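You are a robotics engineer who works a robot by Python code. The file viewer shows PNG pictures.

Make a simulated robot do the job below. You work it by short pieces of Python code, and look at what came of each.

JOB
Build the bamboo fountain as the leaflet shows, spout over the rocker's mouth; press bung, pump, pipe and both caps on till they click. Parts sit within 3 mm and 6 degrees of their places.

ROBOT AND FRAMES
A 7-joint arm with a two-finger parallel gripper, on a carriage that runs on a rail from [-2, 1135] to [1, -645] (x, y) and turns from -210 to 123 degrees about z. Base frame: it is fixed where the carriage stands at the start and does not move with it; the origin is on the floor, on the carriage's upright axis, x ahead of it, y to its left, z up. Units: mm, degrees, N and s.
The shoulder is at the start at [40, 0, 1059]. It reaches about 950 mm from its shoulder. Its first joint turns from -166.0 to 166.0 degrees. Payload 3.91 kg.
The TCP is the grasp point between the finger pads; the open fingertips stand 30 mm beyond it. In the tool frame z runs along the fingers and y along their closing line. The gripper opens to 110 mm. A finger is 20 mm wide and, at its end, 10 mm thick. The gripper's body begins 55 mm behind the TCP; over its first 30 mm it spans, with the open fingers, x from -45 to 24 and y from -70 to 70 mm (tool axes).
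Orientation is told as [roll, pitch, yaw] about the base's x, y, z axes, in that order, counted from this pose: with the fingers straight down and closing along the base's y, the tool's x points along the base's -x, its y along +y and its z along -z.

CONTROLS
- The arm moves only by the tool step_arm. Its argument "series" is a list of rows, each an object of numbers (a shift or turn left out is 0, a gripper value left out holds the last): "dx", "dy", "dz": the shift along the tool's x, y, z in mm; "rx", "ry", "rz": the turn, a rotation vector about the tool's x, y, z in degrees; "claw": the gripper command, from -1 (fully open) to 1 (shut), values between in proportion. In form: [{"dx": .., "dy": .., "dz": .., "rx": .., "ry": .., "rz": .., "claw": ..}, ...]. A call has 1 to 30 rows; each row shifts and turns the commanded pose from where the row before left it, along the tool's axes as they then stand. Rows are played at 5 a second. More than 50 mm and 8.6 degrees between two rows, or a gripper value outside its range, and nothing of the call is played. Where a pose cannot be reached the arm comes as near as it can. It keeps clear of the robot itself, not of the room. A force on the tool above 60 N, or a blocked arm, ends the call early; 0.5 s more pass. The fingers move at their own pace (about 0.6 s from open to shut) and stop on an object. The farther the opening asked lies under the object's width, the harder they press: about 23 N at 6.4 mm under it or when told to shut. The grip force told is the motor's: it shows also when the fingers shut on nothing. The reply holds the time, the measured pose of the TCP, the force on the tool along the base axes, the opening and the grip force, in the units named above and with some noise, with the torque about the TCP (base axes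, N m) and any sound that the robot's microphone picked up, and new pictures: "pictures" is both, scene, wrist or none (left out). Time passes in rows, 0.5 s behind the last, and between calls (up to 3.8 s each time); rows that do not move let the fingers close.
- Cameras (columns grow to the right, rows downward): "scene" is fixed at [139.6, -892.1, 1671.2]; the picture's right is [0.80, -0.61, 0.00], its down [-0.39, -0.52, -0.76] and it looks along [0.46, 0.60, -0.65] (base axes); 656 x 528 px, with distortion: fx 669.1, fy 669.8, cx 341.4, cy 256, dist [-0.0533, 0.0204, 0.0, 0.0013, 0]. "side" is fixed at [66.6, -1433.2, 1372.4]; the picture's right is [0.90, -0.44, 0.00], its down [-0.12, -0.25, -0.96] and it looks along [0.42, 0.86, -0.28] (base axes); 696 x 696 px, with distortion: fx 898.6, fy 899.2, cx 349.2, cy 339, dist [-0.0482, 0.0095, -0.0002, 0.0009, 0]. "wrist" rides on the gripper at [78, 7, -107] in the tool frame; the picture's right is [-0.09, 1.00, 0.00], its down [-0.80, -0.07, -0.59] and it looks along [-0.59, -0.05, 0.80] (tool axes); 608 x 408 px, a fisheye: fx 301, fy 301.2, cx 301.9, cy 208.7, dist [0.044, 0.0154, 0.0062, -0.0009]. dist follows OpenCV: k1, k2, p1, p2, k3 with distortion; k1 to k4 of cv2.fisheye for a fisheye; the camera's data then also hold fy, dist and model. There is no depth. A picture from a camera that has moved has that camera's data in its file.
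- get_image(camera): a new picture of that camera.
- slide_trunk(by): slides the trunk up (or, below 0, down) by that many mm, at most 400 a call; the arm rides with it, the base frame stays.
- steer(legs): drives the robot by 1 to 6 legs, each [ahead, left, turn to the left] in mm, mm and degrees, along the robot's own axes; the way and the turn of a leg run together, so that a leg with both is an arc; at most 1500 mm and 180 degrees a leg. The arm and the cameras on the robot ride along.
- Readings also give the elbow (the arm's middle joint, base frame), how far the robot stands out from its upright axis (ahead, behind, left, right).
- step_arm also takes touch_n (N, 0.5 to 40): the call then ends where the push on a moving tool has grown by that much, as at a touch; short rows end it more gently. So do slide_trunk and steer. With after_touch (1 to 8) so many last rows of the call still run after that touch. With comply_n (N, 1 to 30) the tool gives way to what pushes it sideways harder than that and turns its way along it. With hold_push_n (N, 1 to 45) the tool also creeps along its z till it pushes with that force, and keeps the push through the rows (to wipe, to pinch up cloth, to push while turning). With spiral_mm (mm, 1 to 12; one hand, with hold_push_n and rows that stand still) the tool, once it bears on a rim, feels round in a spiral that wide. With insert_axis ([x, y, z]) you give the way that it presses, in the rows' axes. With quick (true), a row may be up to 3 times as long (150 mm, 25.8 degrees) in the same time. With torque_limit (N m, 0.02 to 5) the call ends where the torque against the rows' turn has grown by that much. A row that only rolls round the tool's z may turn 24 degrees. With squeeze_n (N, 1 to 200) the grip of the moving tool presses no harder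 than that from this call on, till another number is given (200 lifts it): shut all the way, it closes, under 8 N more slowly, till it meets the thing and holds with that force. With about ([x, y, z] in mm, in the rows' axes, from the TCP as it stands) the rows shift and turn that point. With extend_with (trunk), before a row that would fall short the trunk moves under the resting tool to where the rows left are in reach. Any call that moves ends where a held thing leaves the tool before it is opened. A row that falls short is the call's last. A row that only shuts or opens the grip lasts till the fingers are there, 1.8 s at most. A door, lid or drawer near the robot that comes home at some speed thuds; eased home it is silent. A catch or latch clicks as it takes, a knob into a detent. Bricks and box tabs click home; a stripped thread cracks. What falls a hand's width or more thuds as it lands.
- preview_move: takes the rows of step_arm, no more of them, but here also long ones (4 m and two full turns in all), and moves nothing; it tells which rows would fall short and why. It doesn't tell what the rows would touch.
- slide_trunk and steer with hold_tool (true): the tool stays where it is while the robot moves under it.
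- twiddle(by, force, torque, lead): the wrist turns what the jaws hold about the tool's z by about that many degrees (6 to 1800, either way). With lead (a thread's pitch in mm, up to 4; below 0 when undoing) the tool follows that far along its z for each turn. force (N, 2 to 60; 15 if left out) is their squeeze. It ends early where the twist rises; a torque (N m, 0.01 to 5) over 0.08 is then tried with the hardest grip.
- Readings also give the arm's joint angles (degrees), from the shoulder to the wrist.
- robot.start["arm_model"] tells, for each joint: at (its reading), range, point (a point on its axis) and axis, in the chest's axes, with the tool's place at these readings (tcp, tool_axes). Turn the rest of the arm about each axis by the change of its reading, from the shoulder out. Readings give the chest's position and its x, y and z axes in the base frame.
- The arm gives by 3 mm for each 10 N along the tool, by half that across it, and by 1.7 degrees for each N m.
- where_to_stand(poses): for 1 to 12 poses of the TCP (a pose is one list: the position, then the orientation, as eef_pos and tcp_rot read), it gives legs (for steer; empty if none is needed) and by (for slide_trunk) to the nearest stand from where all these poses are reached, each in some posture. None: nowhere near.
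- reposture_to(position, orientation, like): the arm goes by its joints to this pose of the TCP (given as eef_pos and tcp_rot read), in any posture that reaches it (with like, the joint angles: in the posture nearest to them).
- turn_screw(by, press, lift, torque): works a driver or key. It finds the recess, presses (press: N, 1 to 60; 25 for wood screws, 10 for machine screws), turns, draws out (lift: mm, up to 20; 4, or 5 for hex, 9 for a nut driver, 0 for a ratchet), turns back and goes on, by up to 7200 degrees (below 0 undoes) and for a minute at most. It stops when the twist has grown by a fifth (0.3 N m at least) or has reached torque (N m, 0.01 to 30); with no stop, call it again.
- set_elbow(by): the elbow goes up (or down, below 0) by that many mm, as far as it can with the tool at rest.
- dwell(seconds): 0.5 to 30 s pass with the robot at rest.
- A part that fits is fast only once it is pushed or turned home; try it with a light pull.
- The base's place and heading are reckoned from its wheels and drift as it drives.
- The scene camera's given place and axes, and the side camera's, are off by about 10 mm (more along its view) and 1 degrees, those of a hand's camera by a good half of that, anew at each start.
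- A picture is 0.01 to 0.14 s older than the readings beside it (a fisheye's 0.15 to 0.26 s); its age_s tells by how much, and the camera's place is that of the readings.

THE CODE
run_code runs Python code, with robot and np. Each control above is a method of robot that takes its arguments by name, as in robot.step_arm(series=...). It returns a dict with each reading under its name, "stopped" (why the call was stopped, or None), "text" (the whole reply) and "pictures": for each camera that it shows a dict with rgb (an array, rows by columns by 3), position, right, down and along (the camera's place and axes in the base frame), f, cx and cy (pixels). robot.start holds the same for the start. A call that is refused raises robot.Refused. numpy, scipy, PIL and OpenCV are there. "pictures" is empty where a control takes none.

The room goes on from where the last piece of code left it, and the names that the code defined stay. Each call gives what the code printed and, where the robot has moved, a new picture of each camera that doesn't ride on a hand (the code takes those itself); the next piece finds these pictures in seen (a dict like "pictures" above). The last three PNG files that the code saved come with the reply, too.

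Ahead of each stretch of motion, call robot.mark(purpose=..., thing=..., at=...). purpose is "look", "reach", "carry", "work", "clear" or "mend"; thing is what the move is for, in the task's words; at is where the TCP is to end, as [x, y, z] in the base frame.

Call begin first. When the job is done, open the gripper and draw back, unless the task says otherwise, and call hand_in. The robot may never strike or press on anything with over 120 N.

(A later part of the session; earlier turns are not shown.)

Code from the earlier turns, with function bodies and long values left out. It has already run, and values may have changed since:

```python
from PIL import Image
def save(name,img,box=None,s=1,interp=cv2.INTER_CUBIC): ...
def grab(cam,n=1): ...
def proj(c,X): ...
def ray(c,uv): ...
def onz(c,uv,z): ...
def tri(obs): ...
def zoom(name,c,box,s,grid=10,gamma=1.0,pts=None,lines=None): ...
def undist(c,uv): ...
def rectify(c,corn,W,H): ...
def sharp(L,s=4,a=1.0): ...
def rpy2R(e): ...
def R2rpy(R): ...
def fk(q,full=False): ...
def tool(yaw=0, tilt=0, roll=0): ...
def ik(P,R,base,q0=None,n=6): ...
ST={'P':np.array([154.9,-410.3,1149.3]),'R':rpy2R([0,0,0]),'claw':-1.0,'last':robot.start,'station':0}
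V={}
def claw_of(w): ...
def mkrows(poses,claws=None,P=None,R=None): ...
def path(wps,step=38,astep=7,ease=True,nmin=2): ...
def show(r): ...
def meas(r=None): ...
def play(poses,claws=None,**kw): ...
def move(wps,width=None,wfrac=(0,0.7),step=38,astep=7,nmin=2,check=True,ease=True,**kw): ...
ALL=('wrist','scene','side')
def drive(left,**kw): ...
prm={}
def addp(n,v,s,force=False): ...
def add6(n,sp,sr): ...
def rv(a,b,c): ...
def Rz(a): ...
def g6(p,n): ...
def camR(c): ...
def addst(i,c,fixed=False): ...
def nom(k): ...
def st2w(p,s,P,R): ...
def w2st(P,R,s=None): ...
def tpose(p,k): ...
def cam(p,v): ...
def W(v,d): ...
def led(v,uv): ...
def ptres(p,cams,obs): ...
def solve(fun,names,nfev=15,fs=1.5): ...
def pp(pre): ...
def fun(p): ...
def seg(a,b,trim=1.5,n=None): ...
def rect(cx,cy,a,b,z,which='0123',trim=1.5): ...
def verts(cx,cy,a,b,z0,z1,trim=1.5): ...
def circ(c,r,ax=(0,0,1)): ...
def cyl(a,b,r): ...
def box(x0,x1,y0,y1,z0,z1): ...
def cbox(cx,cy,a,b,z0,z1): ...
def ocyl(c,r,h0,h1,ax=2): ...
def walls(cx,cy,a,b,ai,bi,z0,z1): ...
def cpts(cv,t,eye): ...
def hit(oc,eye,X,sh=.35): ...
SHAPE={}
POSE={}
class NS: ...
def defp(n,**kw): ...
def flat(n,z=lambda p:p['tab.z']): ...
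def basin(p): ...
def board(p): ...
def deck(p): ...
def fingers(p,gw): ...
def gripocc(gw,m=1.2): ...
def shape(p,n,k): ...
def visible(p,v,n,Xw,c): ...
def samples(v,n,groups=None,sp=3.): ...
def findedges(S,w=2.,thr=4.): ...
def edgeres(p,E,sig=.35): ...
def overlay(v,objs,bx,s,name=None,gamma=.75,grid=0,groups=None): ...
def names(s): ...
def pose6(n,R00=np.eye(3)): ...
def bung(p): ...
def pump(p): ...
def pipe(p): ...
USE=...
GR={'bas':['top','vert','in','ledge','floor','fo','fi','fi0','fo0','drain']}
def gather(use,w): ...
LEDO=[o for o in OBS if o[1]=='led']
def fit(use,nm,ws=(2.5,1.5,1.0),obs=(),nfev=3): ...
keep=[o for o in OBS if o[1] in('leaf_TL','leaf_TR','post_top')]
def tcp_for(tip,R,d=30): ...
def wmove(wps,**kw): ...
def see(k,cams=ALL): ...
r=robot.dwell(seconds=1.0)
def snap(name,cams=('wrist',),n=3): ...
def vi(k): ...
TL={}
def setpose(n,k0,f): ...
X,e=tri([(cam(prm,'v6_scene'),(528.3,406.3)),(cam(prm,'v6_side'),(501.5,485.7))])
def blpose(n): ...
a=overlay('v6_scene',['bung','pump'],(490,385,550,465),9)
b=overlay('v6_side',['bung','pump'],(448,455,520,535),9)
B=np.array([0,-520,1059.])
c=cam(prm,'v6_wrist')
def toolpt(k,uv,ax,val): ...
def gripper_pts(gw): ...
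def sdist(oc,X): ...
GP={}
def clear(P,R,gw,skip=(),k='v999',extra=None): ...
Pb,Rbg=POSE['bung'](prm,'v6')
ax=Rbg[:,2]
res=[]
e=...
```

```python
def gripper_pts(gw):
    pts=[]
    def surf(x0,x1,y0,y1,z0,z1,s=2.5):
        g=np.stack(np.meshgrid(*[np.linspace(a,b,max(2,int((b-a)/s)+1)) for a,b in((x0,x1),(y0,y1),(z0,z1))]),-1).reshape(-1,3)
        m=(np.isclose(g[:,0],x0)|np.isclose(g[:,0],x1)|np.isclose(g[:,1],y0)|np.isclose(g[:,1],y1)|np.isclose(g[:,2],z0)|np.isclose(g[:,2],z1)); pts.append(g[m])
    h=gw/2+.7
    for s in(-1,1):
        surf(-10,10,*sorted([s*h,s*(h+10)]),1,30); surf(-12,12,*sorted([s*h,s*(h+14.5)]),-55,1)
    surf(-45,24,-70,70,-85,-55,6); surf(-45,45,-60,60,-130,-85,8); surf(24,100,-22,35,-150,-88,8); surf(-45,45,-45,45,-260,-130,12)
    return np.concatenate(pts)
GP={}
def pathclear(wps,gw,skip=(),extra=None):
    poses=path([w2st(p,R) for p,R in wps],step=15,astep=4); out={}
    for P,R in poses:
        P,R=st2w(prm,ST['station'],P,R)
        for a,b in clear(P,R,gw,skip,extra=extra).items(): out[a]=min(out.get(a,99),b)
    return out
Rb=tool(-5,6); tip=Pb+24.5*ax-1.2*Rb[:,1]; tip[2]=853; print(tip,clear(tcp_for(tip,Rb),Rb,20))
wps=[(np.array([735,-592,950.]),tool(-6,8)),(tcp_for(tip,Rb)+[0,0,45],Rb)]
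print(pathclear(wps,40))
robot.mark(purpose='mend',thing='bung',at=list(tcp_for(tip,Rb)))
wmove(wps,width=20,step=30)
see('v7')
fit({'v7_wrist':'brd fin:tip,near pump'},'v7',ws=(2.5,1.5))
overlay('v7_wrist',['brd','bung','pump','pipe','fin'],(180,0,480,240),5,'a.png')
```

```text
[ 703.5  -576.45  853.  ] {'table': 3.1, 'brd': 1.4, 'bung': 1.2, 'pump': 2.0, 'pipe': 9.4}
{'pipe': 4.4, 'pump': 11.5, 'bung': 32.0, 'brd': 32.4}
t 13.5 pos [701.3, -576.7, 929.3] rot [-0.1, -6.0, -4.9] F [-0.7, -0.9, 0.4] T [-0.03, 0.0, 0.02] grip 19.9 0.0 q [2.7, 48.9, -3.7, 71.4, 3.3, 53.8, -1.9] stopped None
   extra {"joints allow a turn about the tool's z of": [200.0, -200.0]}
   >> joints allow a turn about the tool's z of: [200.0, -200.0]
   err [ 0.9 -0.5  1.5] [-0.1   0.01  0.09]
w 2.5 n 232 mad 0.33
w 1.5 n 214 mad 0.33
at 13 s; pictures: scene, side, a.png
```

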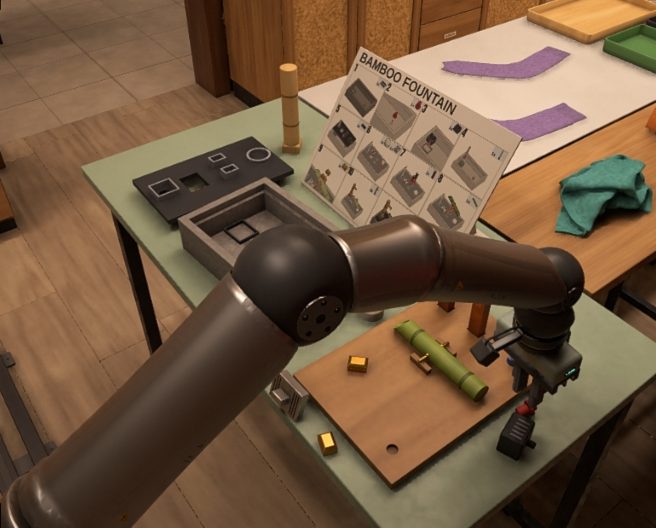

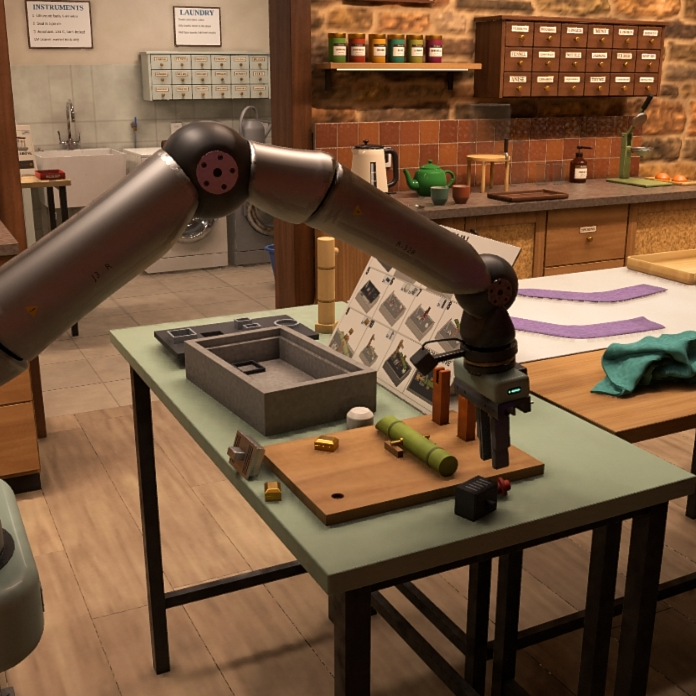

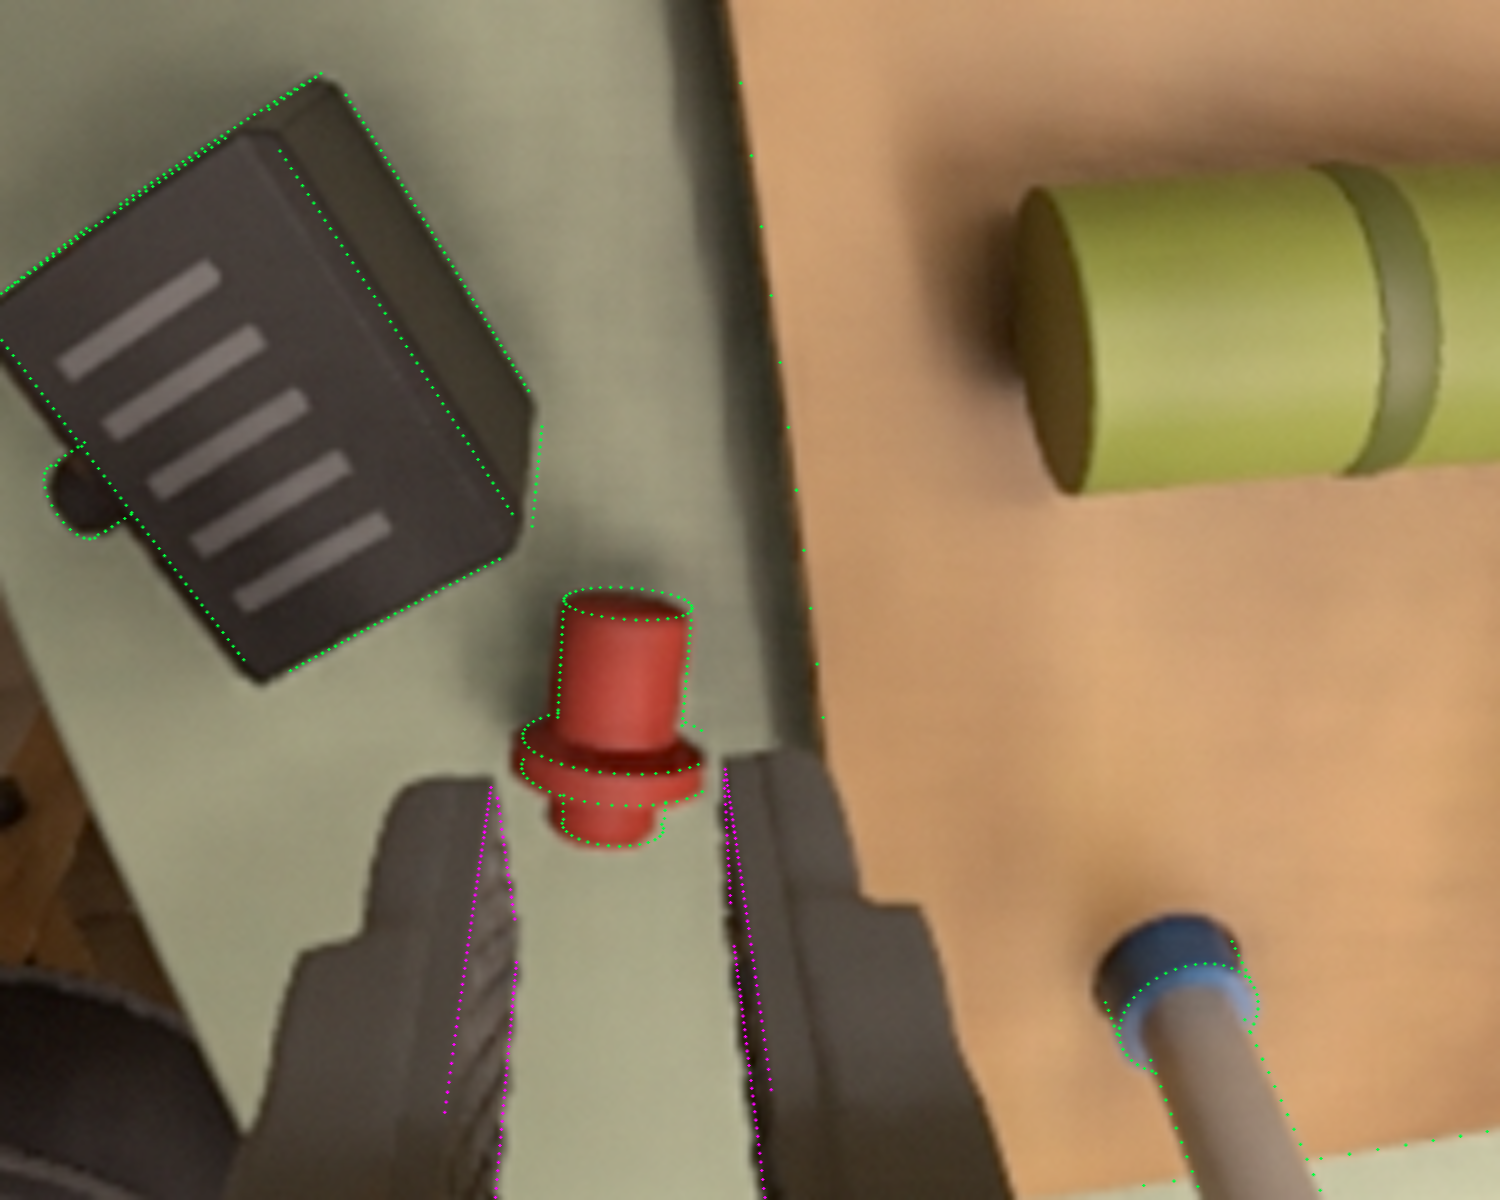

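```python
GR['fin']=None
USE.update({'v7_wrist':'brd fin bung pipe pump','v7_side':'fin'})
fit({'v7_wrist':'bung','v6_wrist':'bung','v6_scene':'bung','v6_side':'bung'},'bl',ws=(3,2,1.5))
E=fit(USE,'scene side he st0 led fin v0 v1 v2 v3 v6 v7 tab bas brd deck bung bl pump pipe Pleaf_TL Pleaf_TR Ppost_top',ws=(1.5,),obs=LEDO+keep,nfev=2)
pp('he fin v7 tab brd bung bl pump pipe')
def bias(k):
    P,R=tpose(prm,k); P,R=w2st(P,R); Pc,Rc=V[k+'_wrist']['cmd']; return P-Pc,R@Rc.T
def rel(k,P,R):
    dP,dR=bias(k); P,R=w2st(P,R); return P-dP,dR.T@R
def rmove(k,wps,**kw): return move([rel(k,p,R) for p,R in wps],**kw)
print('bias',bias('v7')[0],bias('v6')[0])
Pb,Rbg=POSE['bung'](prm,'v7'); ax=Rbg[:,2]
Rb=tool(-7,6); tip=Pb+24.5*ax-0.9*Rb[:,1]; tip[2]=852.8; print(tip,clear(tcp_for(tip,Rb),Rb,20))
```

```text
w 3 n 149 mad 0.66
w 2 n 149 mad 0.72
w 1.5 n 147 mad 0.71
w 1.5 n 5044 mad 0.21
he x=-6.34(0.09) y=-1.39(0.09) z=8.17(0.31) a=-0.03(0.03) b=-0.02(0.04) c=-0.08(0.04)
fin g=0.69(0.03) w=9.78(0.03) l=29.93(0.29)
v7 x=0.42(0.34) y=0.01(0.34) z=-0.49(0.33) a=0.02(0.06) b=0.05(0.06) c=0.01(0.05)
tab z=848.98(0.51)
brd x=640.89(0.39) y=-438.36(0.39) c=0.14(0.06) a=165.16(0.21) b=115.23(0.15) h=15.56(0.19)
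bung x=797.14(0.44) y=-604.67(0.37) c=-0.00(0.01) h=28.61(0.12) r=7.81(0.05) fr=11.79(0.08) f0=7.31(0.13) f1=11.23(0.12) sr=6.42(0.08)
bl x=716.78(0.38) y=-579.53(0.34) z=860.68(0.51) c=-15.90(0.27) t=13.01(0.44)
pump x=655.05(0.35) y=-587.49(0.35) c=18.76(0.14) a=18.77(0.08) b=23.04(0.05) h=31.16(0.10) nr=4.78(0.08) nh=13.88(0.13) nx=0.40(0.20) ny=-0.06(0.12)
pipe x=761.33(0.40) y=-508.58(0.36) c=-0.00(0.01) h=148.42(0.25) r=6.82(0.03) cr=9.82(0.05) ch=26.02(0.23)
bias [ 1.66 -0.53  0.61] [-0.29  0.32  0.79]
[ 703.08 -576.55  852.8 ] {'table': 2.8, 'brd': 1.2, 'bung': 1.2, 'pump': 1.0, 'pipe': 7.6}
at 13 s; pictures: none, as the robot has not moved
```

```python
Pg=tcp_for(tip,Rb)+[0.5,0,0]
r=rmove('v7',[(Pg,Rb)],step=12,touch_n=5)
def grip(w=None,n=2,**kw):
    c=1.0 if w is None else claw_of(w)
    return play([(ST['P'],ST['R'])]*n,[c]*n,**kw)
if not r['stopped']:
    grip(None,2)
see('v8')
zoom('a.png',V['v8_wrist'],(200,60,440,280),5,20,.7)
```

```text
t 15.7 pos [700.8, -577.1, 897.1] rot [0.2, -6.0, -6.8] F [0.2, -0.9, 0.0] T [-0.02, -0.01, -0.01] grip 19.9 0.1 q [2.6, 51.1, -3.8, 72.6, 3.9, 50.4, -0.5] stopped stopped in row 5: the force on the tool changed by as much as was asked; the commanded pose now lies on the row's line, as far along as the tool got
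   extra {"joints allow a turn about the tool's z of": [200.0, -200.0], 'stopped in row 5': "the force on the tool changed by as much as was asked; the commanded pose now lies on the row's line, as far along as the tool got"}
   >> joints allow a turn about the tool's z of: [200.0, -200.0]
   >> stopped in row 5: the force on the tool changed by as much as was asked; the commanded pose now lies on the row's line, as far along as the tool got
at 16 s; pictures: scene, side, a.png
```

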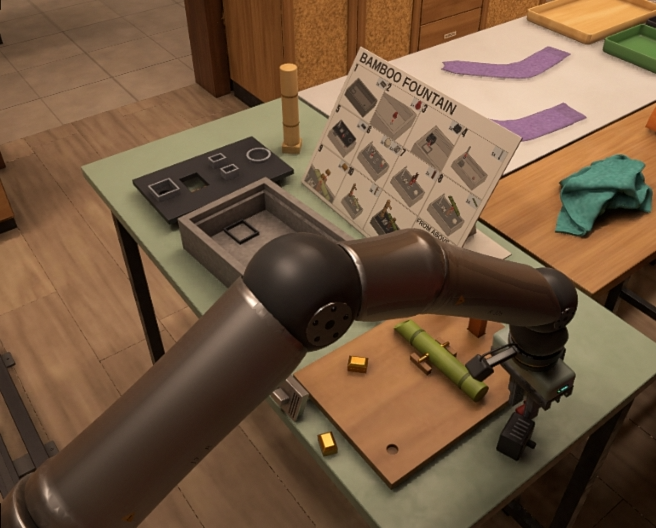

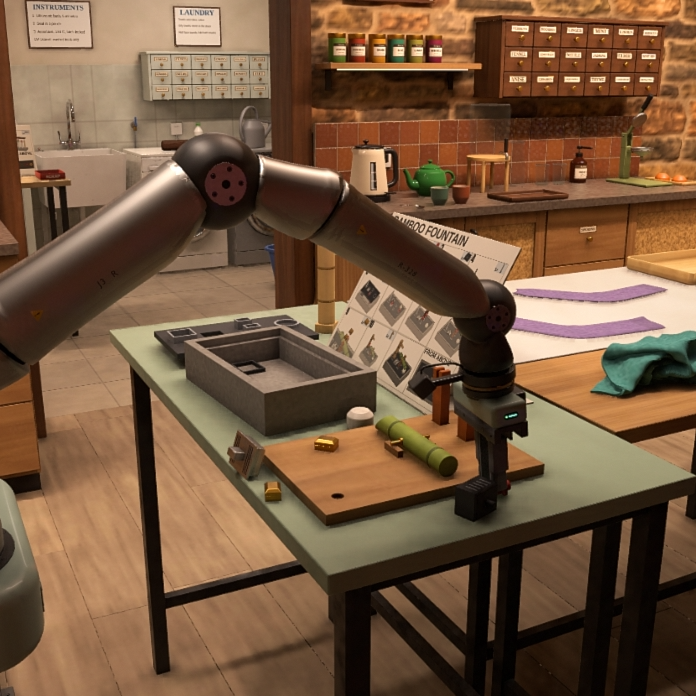

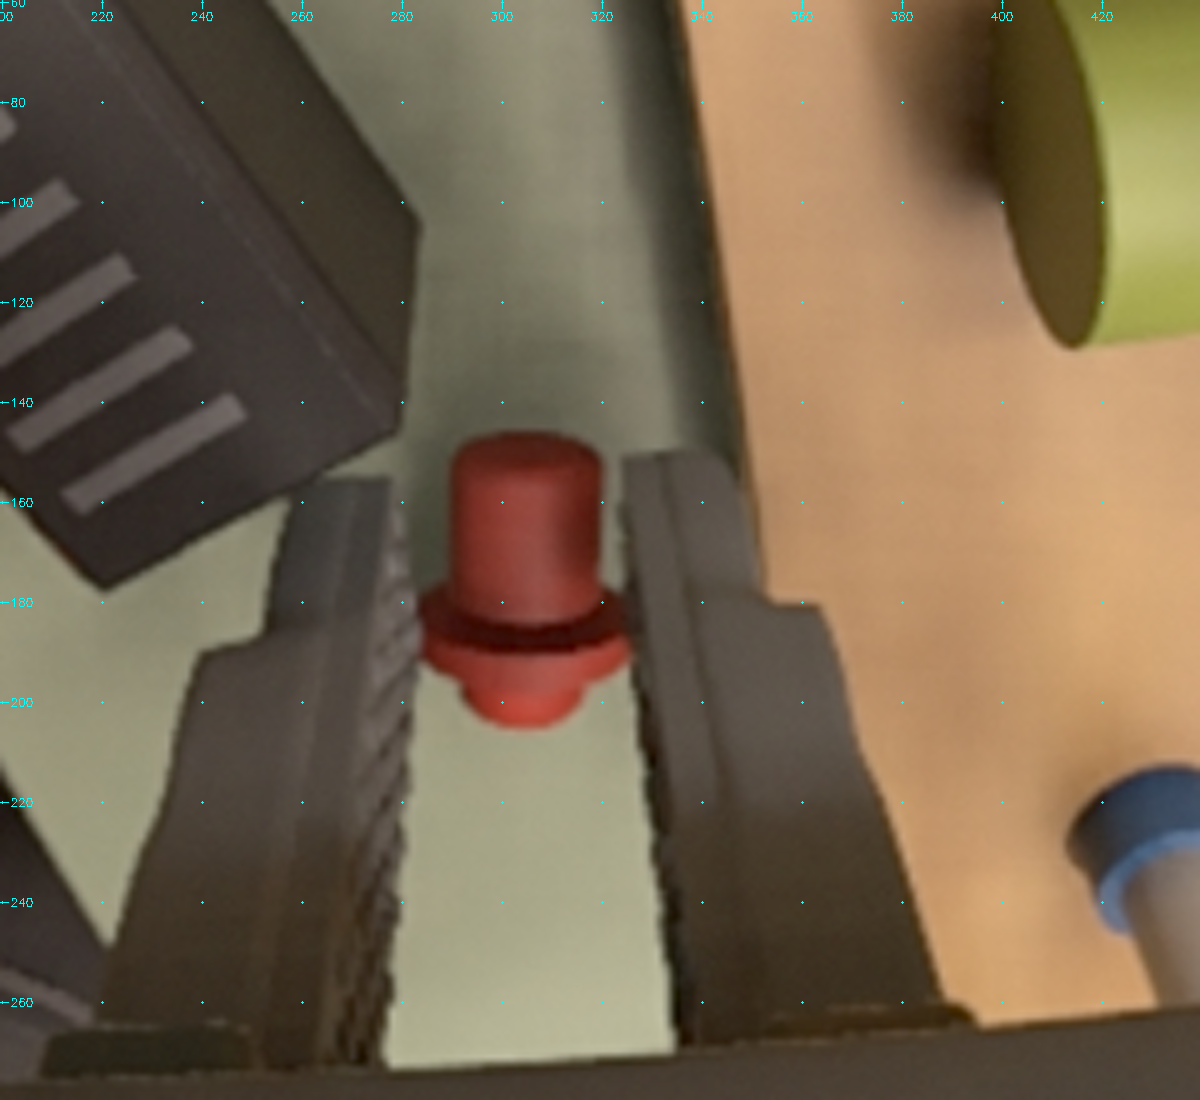

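```python
defp('bl2',x=(prm['bl.x'],4),y=(prm['bl.y']+1,4),z=(860.6,.4),c=(-12,10),t=(13,1))
setpose('bung',8,blpose('bl2'))
fit({'v8_wrist':'brd pump pipe','v8_side':'fin'},'v8',ws=(2.5,1.5))
fit({'v8_wrist':'bung'},'bl2',ws=(5,3,2,1.5))
pp('v8 bl bl2'); P,R=tpose(prm,'v8'); print(P,R2rpy(R),V['v8_wrist']['meas'][0],clear(P,R,20), P+30*R[:,2])
Pb,Rbg=POSE['bung'](prm,'v8'); print('flange centre in tool',R.T@(Pb+9.3*Rbg[:,2]-P))
overlay('v8_wrist',['brd','bung','pump','pipe','fin'],(200,60,440,280),5,'a.png')
a=zoom(None,V['v8_side'],(440,370,560,530),6,0,.55); b=zoom(None,V['v8_scene'],(470,310,590,470),6,0,.55)
Image.fromarray(np.hstack([a,b])).save('b.png')
```

```text
w 2.5 n 205 mad 0.49
w 1.5 n 187 mad 0.44
w 5 n 64 mad 0.52
w 3 n 66 mad 0.58
w 2 n 66 mad 0.53
w 1.5 n 65 mad 0.51
v8 x=-0.20 y=0.21 z=0.24 a=0.05 b=0.07 c=0.06
bl x=716.78 y=-579.53 z=860.68 c=-15.90 t=13.01
bl2 x=717.33(0.23) y=-579.24(0.08) z=860.32(0.29) c=-12.86(0.33) t=12.87(0.45)
[ 700.44 -577.09  897.25] [ 0.18 -5.96 -6.71] [ 700.8 -577.1  897.1] {'table': 17.3, 'brd': 2.9, 'bung': 2.0, 'pump': 6.3, 'pipe': 7.6} [ 703.55 -577.36  867.41]
flange centre in tool [-13.79  -0.36  38.4 ]
at 16 s; pictures: a.png, b.png
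```

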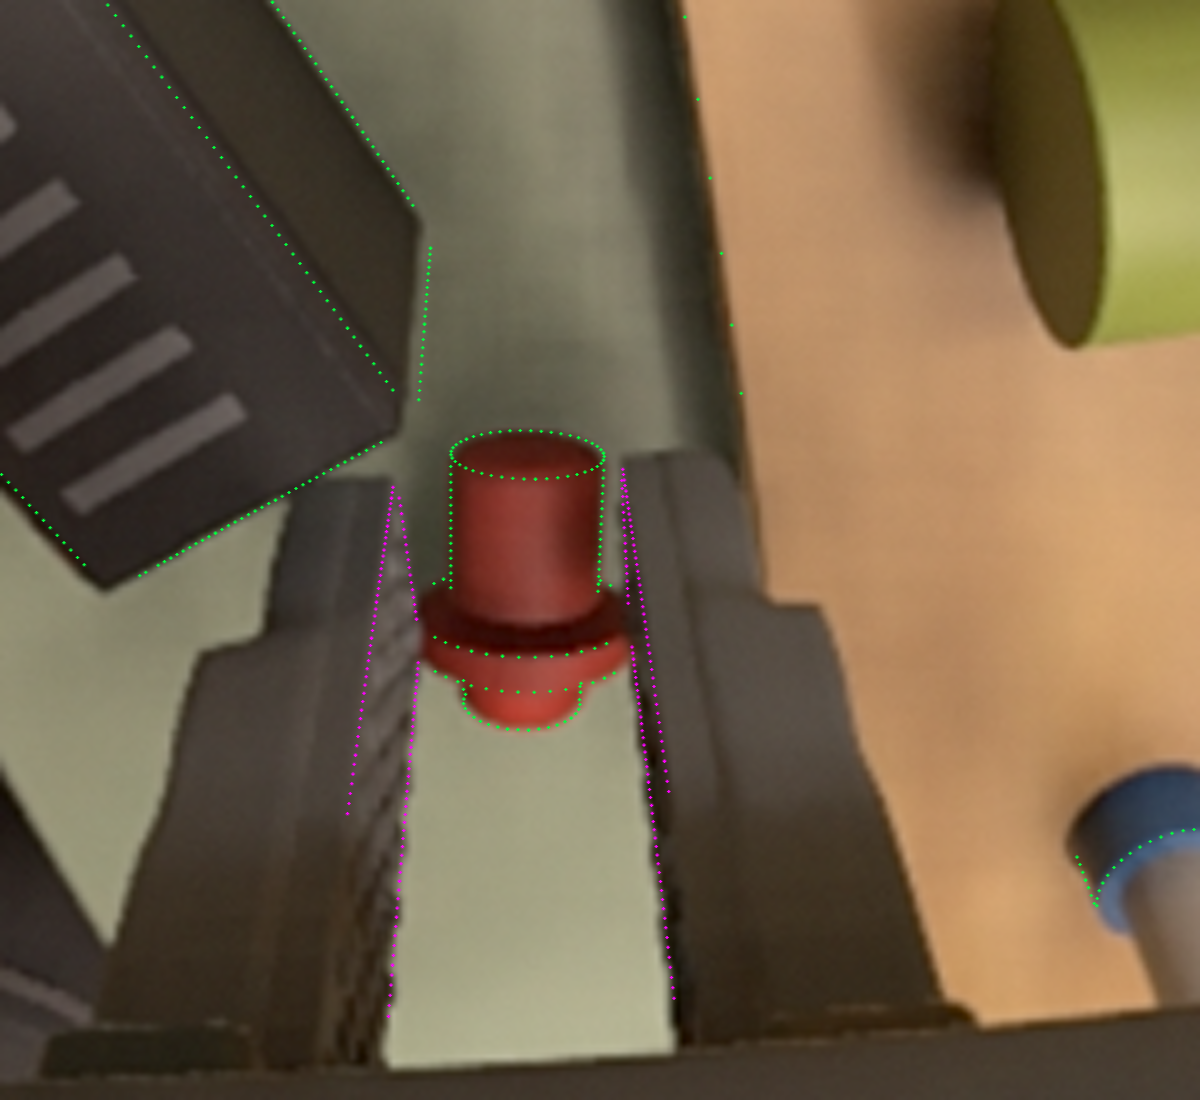

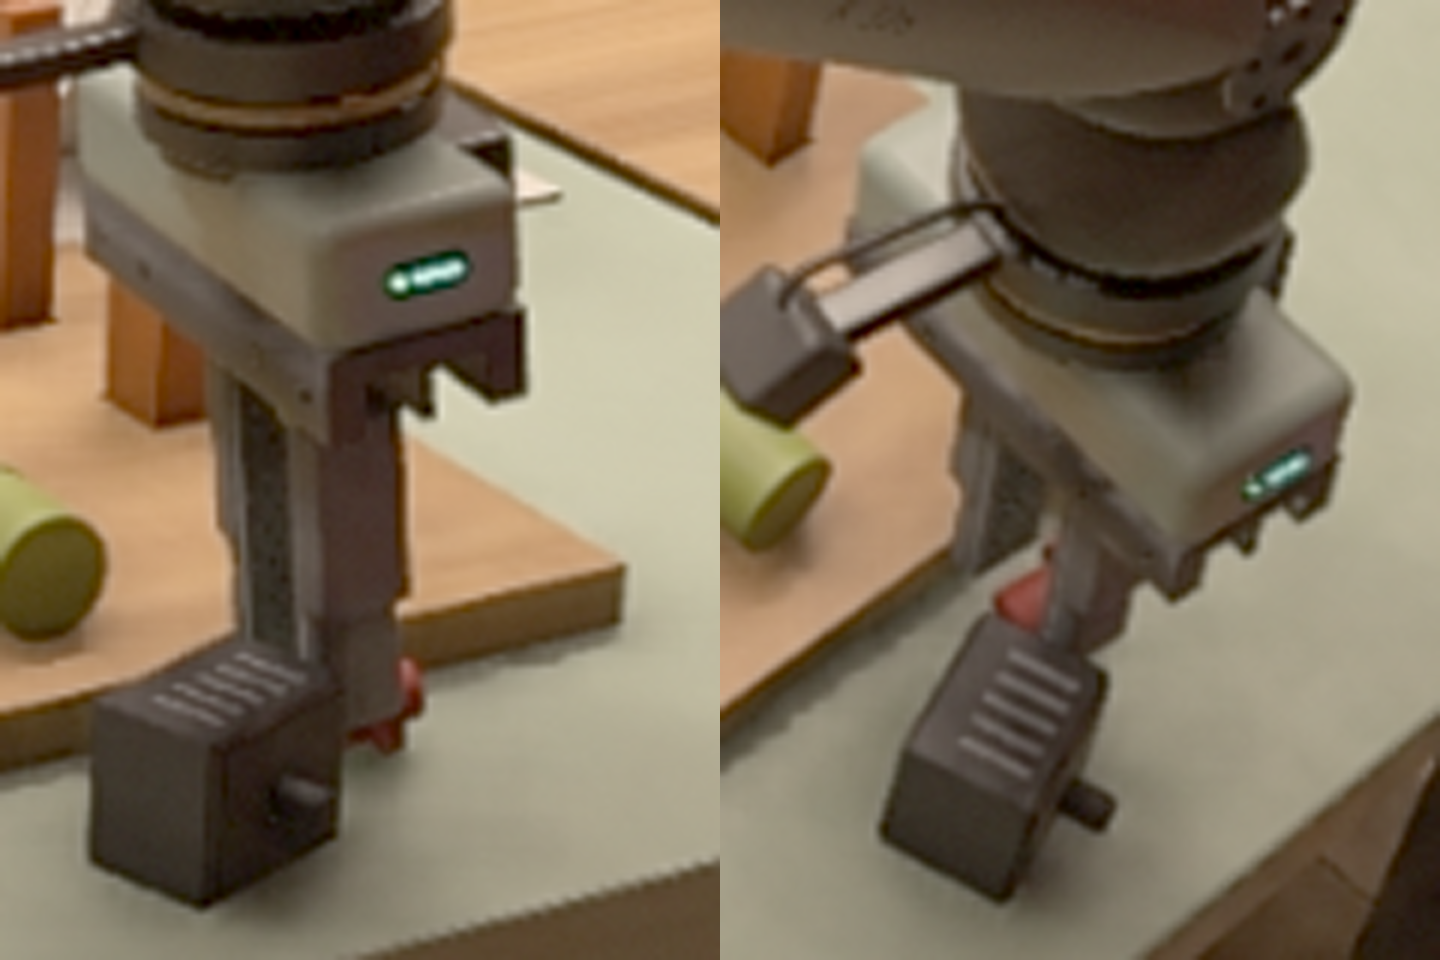

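```python
Pb,Rbg=POSE['bung'](prm,'v8'); ax=Rbg[:,2]
G=gripper_pts(20); G=G[G[:,2]>-30]
def dense(gw):
    pts=[]; h=gw/2+.5
    for s in(-1,1):
        for x in(-10,10):
            for y in(h,h+10): pts+=[(x,s*y,z) for z in np.arange(1,30.1,1)]
            pts+=[(x,s*y,30) for y in np.arange(h,h+10,1)]
        for y in(h,h+10): pts+=[(x,s*y,30) for x in np.arange(-10,10,1)]
    return np.array(pts)
G=np.r_[G,dense(20)]
res=[]
for yaw in(-12,-9,-6):
  for tilt in(1,3.5,6):
    for lat in(-1.5,-.75,0):
      for al in(25,26,27):
        R=tool(yaw,tilt); tip=Pb+al*ax+lat*R[:,1]; tip[2]=854; d={}
        for dz in(0,4,8,12):
            for a,b in clear(tcp_for(tip,R)+[0,0,dz],R,20,skip=('bas','deck','pipe'),extra=G).items(): d[a]=min(d.get(a,99),b)
        res.append((min(d.values()),yaw,tilt,lat,al,d,tip.round(1)))
for x in sorted(res,key=lambda x:-x[0])[:8]: print(x)
```

```text
(1.4, -6, 1, -0.75, 26, {'table': 4.8, 'brd': 1.4, 'bung': 1.7, 'pump': 3.0}, array([ 702. , -576.5,  854. ]))
(1.3, -6, 3.5, -0.75, 26, {'table': 4.4, 'brd': 1.3, 'bung': 1.7, 'pump': 1.8}, array([ 702. , -576.5,  854. ]))
(1.2, -12, 1, -1.5, 25, {'table': 4.8, 'brd': 1.6, 'bung': 1.2, 'pump': 1.7}, array([ 702.8, -577.4,  854. ]))
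(1.2, -9, 1, -1.5, 26, {'table': 4.8, 'brd': 1.7, 'bung': 1.2, 'pump': 1.8}, array([ 701.9, -577.2,  854. ]))
(1.2, -9, 1, -0.75, 25, {'table': 4.8, 'brd': 1.2, 'bung': 1.4, 'pump': 2.9}, array([ 703. , -576.7,  854. ]))
(1.2, -9, 3.5, -0.75, 25, {'table': 4.4, 'brd': 1.2, 'bung': 1.5, 'pump': 1.7}, array([ 703. , -576.7,  854. ]))
(1.2, -6, 1, -1.5, 27, {'table': 4.8, 'brd': 1.9, 'bung': 1.2, 'pump': 1.9}, array([ 701., -577.,  854.]))
(1.2, -6, 1, -0.75, 27, {'table': 4.8, 'brd': 1.2, 'bung': 1.9, 'pump': 2.2}, array([ 701.1, -576.3,  854. ]))
at 16 s; pictures: none, as the robot has not moved
```

```python
Rb=tool(-6.5,3.5); tip=np.array([701.8,-576.7,853.7]); Pg=tcp_for(tip,Rb)
r=play([rel('v8',Pg+[0,0,13],Rb),rel('v8',Pg+[0,0,6],Rb),rel('v8',Pg,Rb)],touch_n=6)
if not r['stopped']:
    grip(None,2)
see('v9')
zoom('a.png',V['v9_wrist'],(200,60,440,280),4,20,.7)
```

```text
t 16.8 pos [698.7, -575.8, 883.0] rot [-0.4, -3.6, -6.3] F [0.3, 0.1, 0.9] T [0.05, -0.02, -0.02] grip 19.9 0.0 q [2.4, 53.5, -4.0, 70.2, 3.5, 52.9, -0.3] stopped None
   extra {"joints allow a turn about the tool's z of": [200.0, -200.0]}
   >> joints allow a turn about the tool's z of: [200.0, -200.0]
   err [-1.6  0.7 -0.5] [-0.42 -0.01  0.26]
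t 17.5 pos [698.7, -575.9, 883.0] rot [-0.1, -3.6, -6.4] F [-0.2, 0.1, 0.3] T [-0.02, 0.0, -0.02] grip 14.9 22.9 q [2.5, 53.4, -3.8, 70.4, 3.6, 52.6, -0.5] stopped None
   extra {'mean force': [-0.19, 0.15, 0.07], "joints allow a turn about the tool's z of": [200.0, -200.0]}
   >> mean force: [-0.19, 0.15, 0.07]
   >> joints allow a turn about the tool's z of: [200.0, -200.0]
   err [-1.6  0.6 -0.5] [-0.12 -0.05  0.18]
at 18 s; pictures: scene, side, a.png
```

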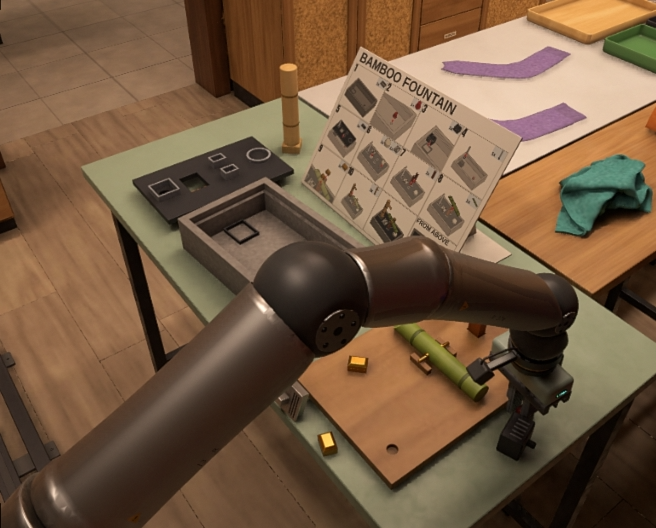

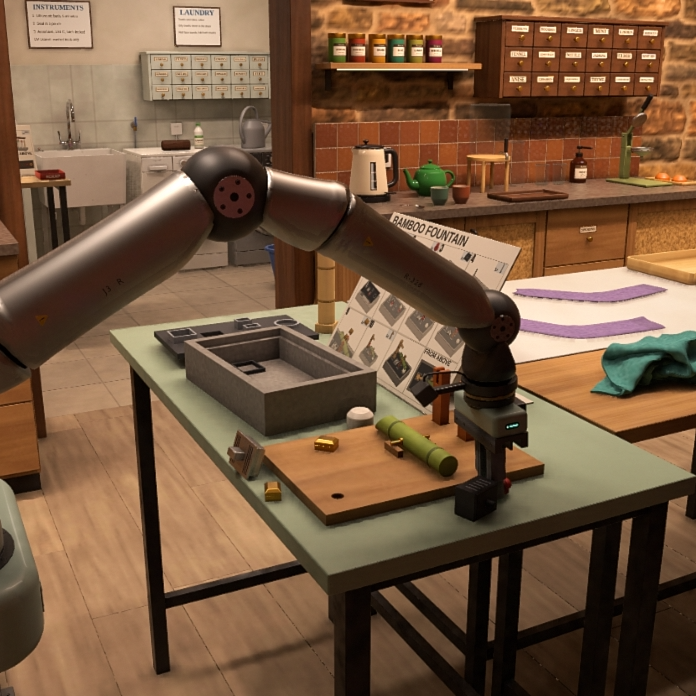

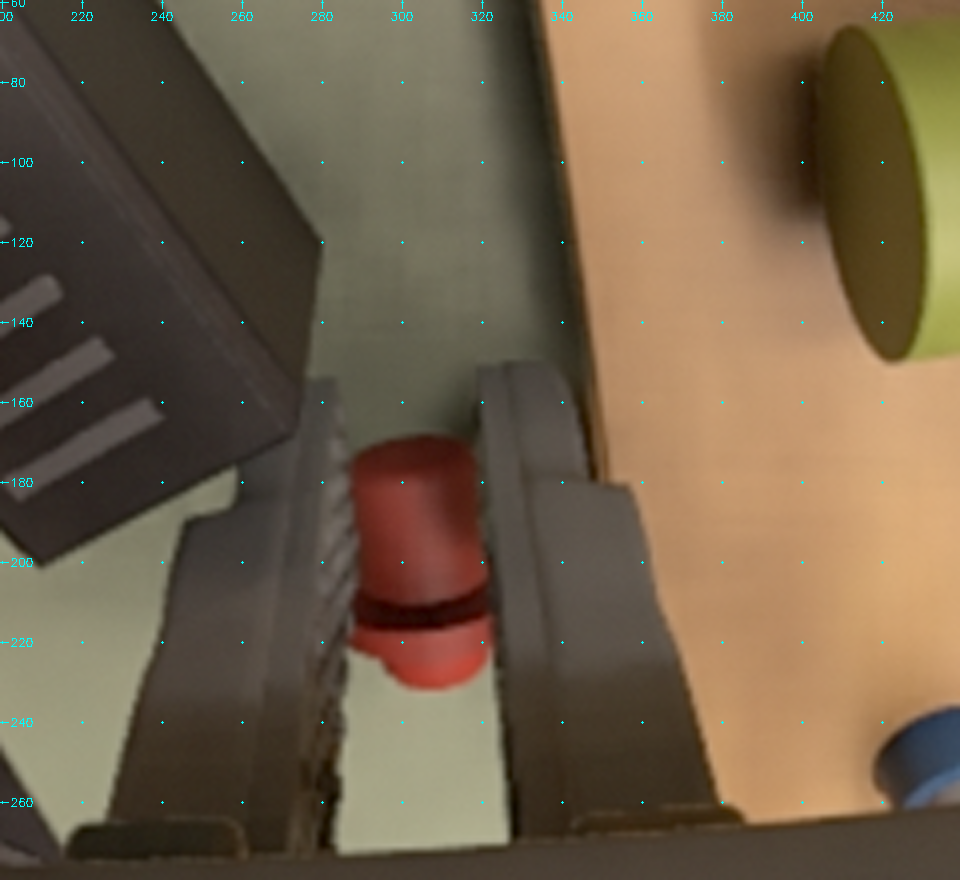

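```python
def show(r):
    print('t',r['clock'],'pos',r['eef_pos'],'rot',r['tcp_rot'],'F',r.get('mean force',r['contact_force']),'T',r['ft_torque'],'grip',r['grip_width'],r['grip_force'],'q',[round(x) for x in r['joint angles']],'trunk',r['chest position'][2])
    known=set(robot.start.keys())|{'mean force',"joints allow a turn about the tool's z of"}
    for ln in r['text'].split('\n'):
        if ln.split(':')[0] not in known: print('   >>',ln)
ST['P']=ST['P']+np.array([-1.2,0.4,-0.3])
P0=ST['P'].copy(); R1=tool(15,3.5); Pp=np.array([466,-165,883.2])
wps=[(P0+[0,0,35],ST['R']),(P0+[-25,12,85],tool(-4,3.5)),(np.array([540,-340,1000.]),tool(7,3.5)),(Pp+[2,-12,85],R1),(Pp+[0,0,35],R1),(Pp+[0,0,8],R1)]
print(pathclear(wps,15,skip=('bung',)))
robot.mark(purpose='mend',thing='bung',at=list(Pp))
r=wmove(wps)
see('v10')
overlay('v10_wrist',['bas','fin'],(0,0,608,290),3,'a.png')
```

```text
{'table': 9.9, 'brd': 3.6, 'pump': 2.2, 'pipe': 6.4, 'bas': 20.7}
t 21.7 pos [465.8, -164.5, 888.9] rot [0.0, -3.5, 15.0] F [0.3, -0.7, -0.4] T [-0.03, -0.05, 0.01] grip 14.9 23.2 q [-38, 39, 4, 98, -6, 40, 30] trunk 1059.6
   err [-0.2  0.5 -2.3] [ 0.  0. -0.]
at 22 s; pictures: scene, side, a.png
```

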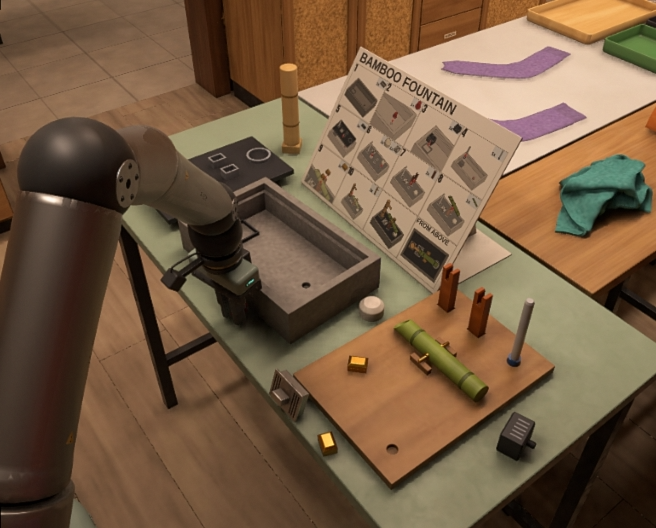

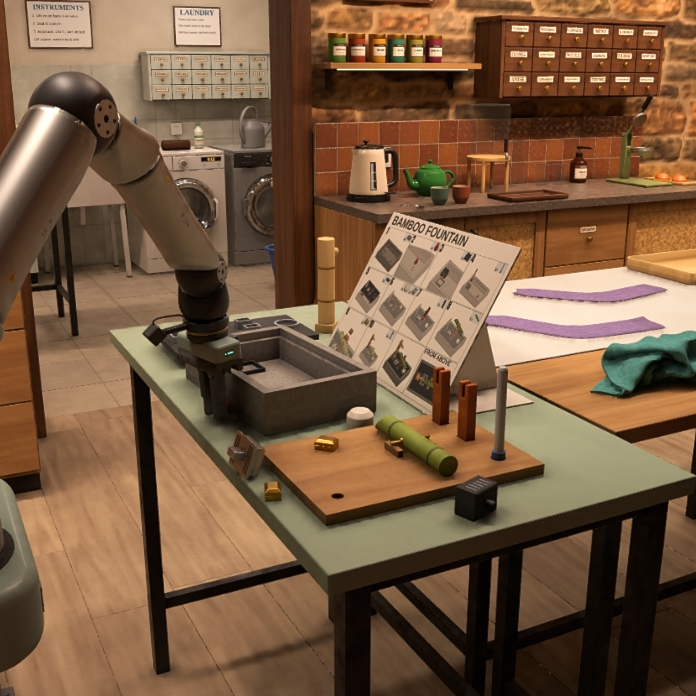

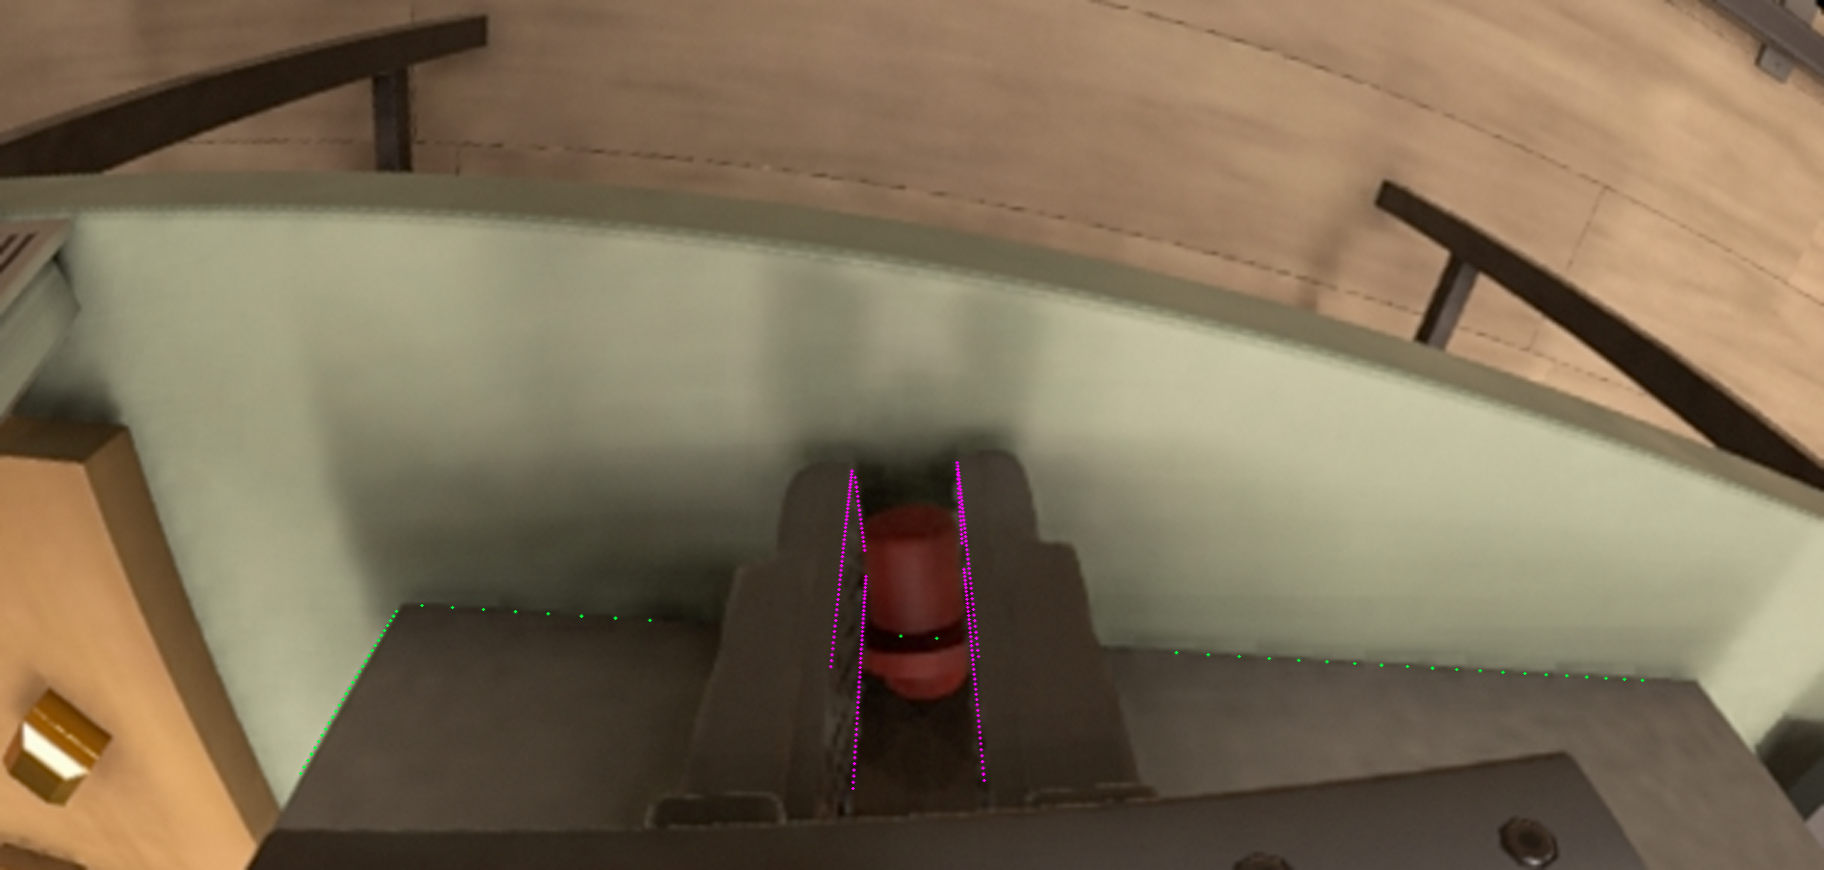

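```python
P0=ST['P'].copy(); R1=ST['R']
r=play([(P0+[0,0,-3],R1),(P0+[0,0,-5],R1),(P0+[0,0,-5.9],R1),(P0+[0,0,-5.9],R1),(P0+[0,0,-5.9],R1),(P0+[0,0,-5.9],R1)],[None,None,None,None,claw_of(20),claw_of(30)])
see('v11')
P,R=tpose(prm,'v11'); X=P+R@np.array([-16,0,22.]); print(P,X)
defp('bl3',x=(X[0],4),y=(X[1],4),z=(860.5,.4),c=(15,10),t=(13,1))
setpose('bung',9,None); setpose('bung',11,blpose('bl3'))
fit({'v11_wrist':'bas:bot,vert brd'},'v11',ws=(2.5,1.5))
fit({'v11_wrist':'bung'},'bl3',ws=(5,3,2,1.5)); pp('v11 bl3')
overlay('v11_wrist',['bas','bung','fin'],(200,100,420,280),5,'a.png',.6)
```

```text
t 23.2 pos [465.2, -164.0, 883.9] rot [0.0, -3.5, 15.0] F [0.23, -0.22, 0.07] T [0.04, -0.01, 0.0] grip 29.8 0.0 q [-38, 40, 4, 98, -6, 39, 30] trunk 1059.6
   err [-0.8  1.  -1.4] [ 0.  0. -0.]
[ 465.36 -164.75  883.71] [ 482.1  -160.28  862.74]
w 2.5 n 44 mad 0.12
w 1.5 n 42 mad 0.14
w 5 n 72 mad 0.42
w 3 n 74 mad 0.35
w 2 n 74 mad 0.36
w 1.5 n 72 mad 0.38
v11 x=0.04 y=0.50 z=-0.61 a=0.16 b=-0.00 c=-0.13
bl3 x=483.91(0.30) y=-159.38(0.10) z=860.64(0.33) c=15.35(0.42) t=12.98(0.62)
at 23 s; pictures: scene, side, a.png
```

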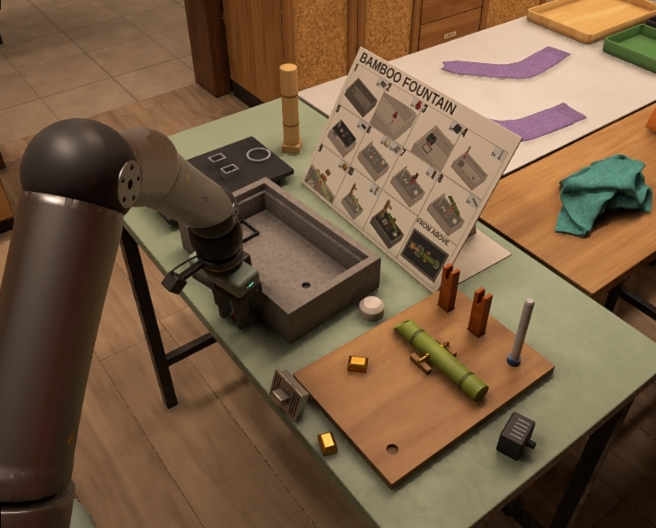

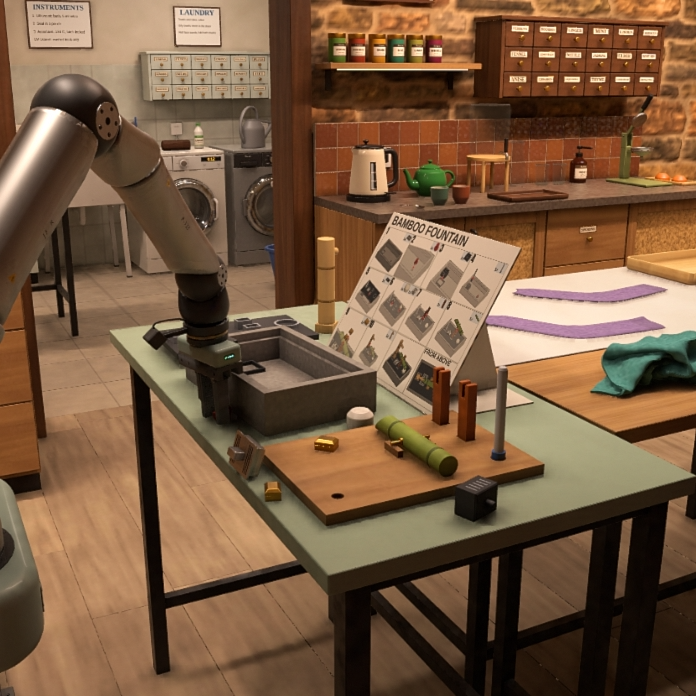

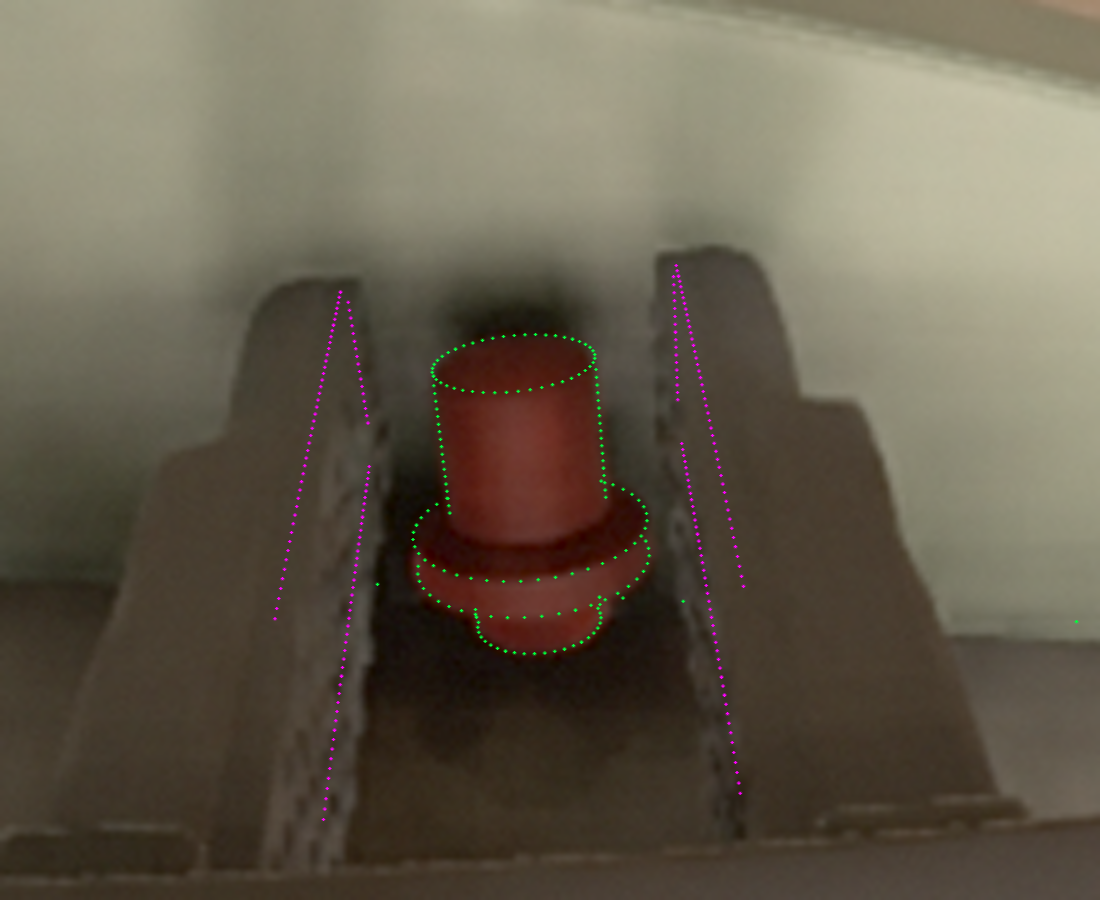

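```python
Pb,Rbg=POSE['bung'](prm,'v11'); ax=Rbg[:,2]
tipF=Pb+17*ax; tipF[2]=863.0; tip0=ST['P']+30*ST['R'][:,2]
wps=[]
for a in(20,40,60,82):
    f=(a-3.5)/78.5; R=tool(15,a); t=tip0+(tipF-tip0)*f; t[2]=853+10*np.sin(np.radians(a))+2.5*np.sin(np.pi*f)+1.5*f
    wps.append((tcp_for(t,R),R))
print(pathclear(wps,30))
poses=path(wps,astep=7); print(robot.preview_move(series=mkrows(poses))['text'])
r=play(poses+[poses[-1]])
see('v12')
overlay('v12_wrist',['bas','bung','fin'],(100,0,520,280),3.5,'a.png',.6)
```

```text
{'table': 5.5, 'bas': 18.0, 'bung': 4.9}
every row is in reach
t 26.9 pos [447.9, -167.8, 868.1] rot [-2.0, -82.2, 17.1] F [0.1, -0.5, 0.5] T [0.01, -0.04, 0.04] grip 29.8 0.1 q [-102, 75, -50, 127, 45, -47, 40] trunk 1059.9
   err [-0.7  1.1 -0.5] [-0.21 -0.27  0.12]
at 27 s; pictures: scene, side, a.png
```

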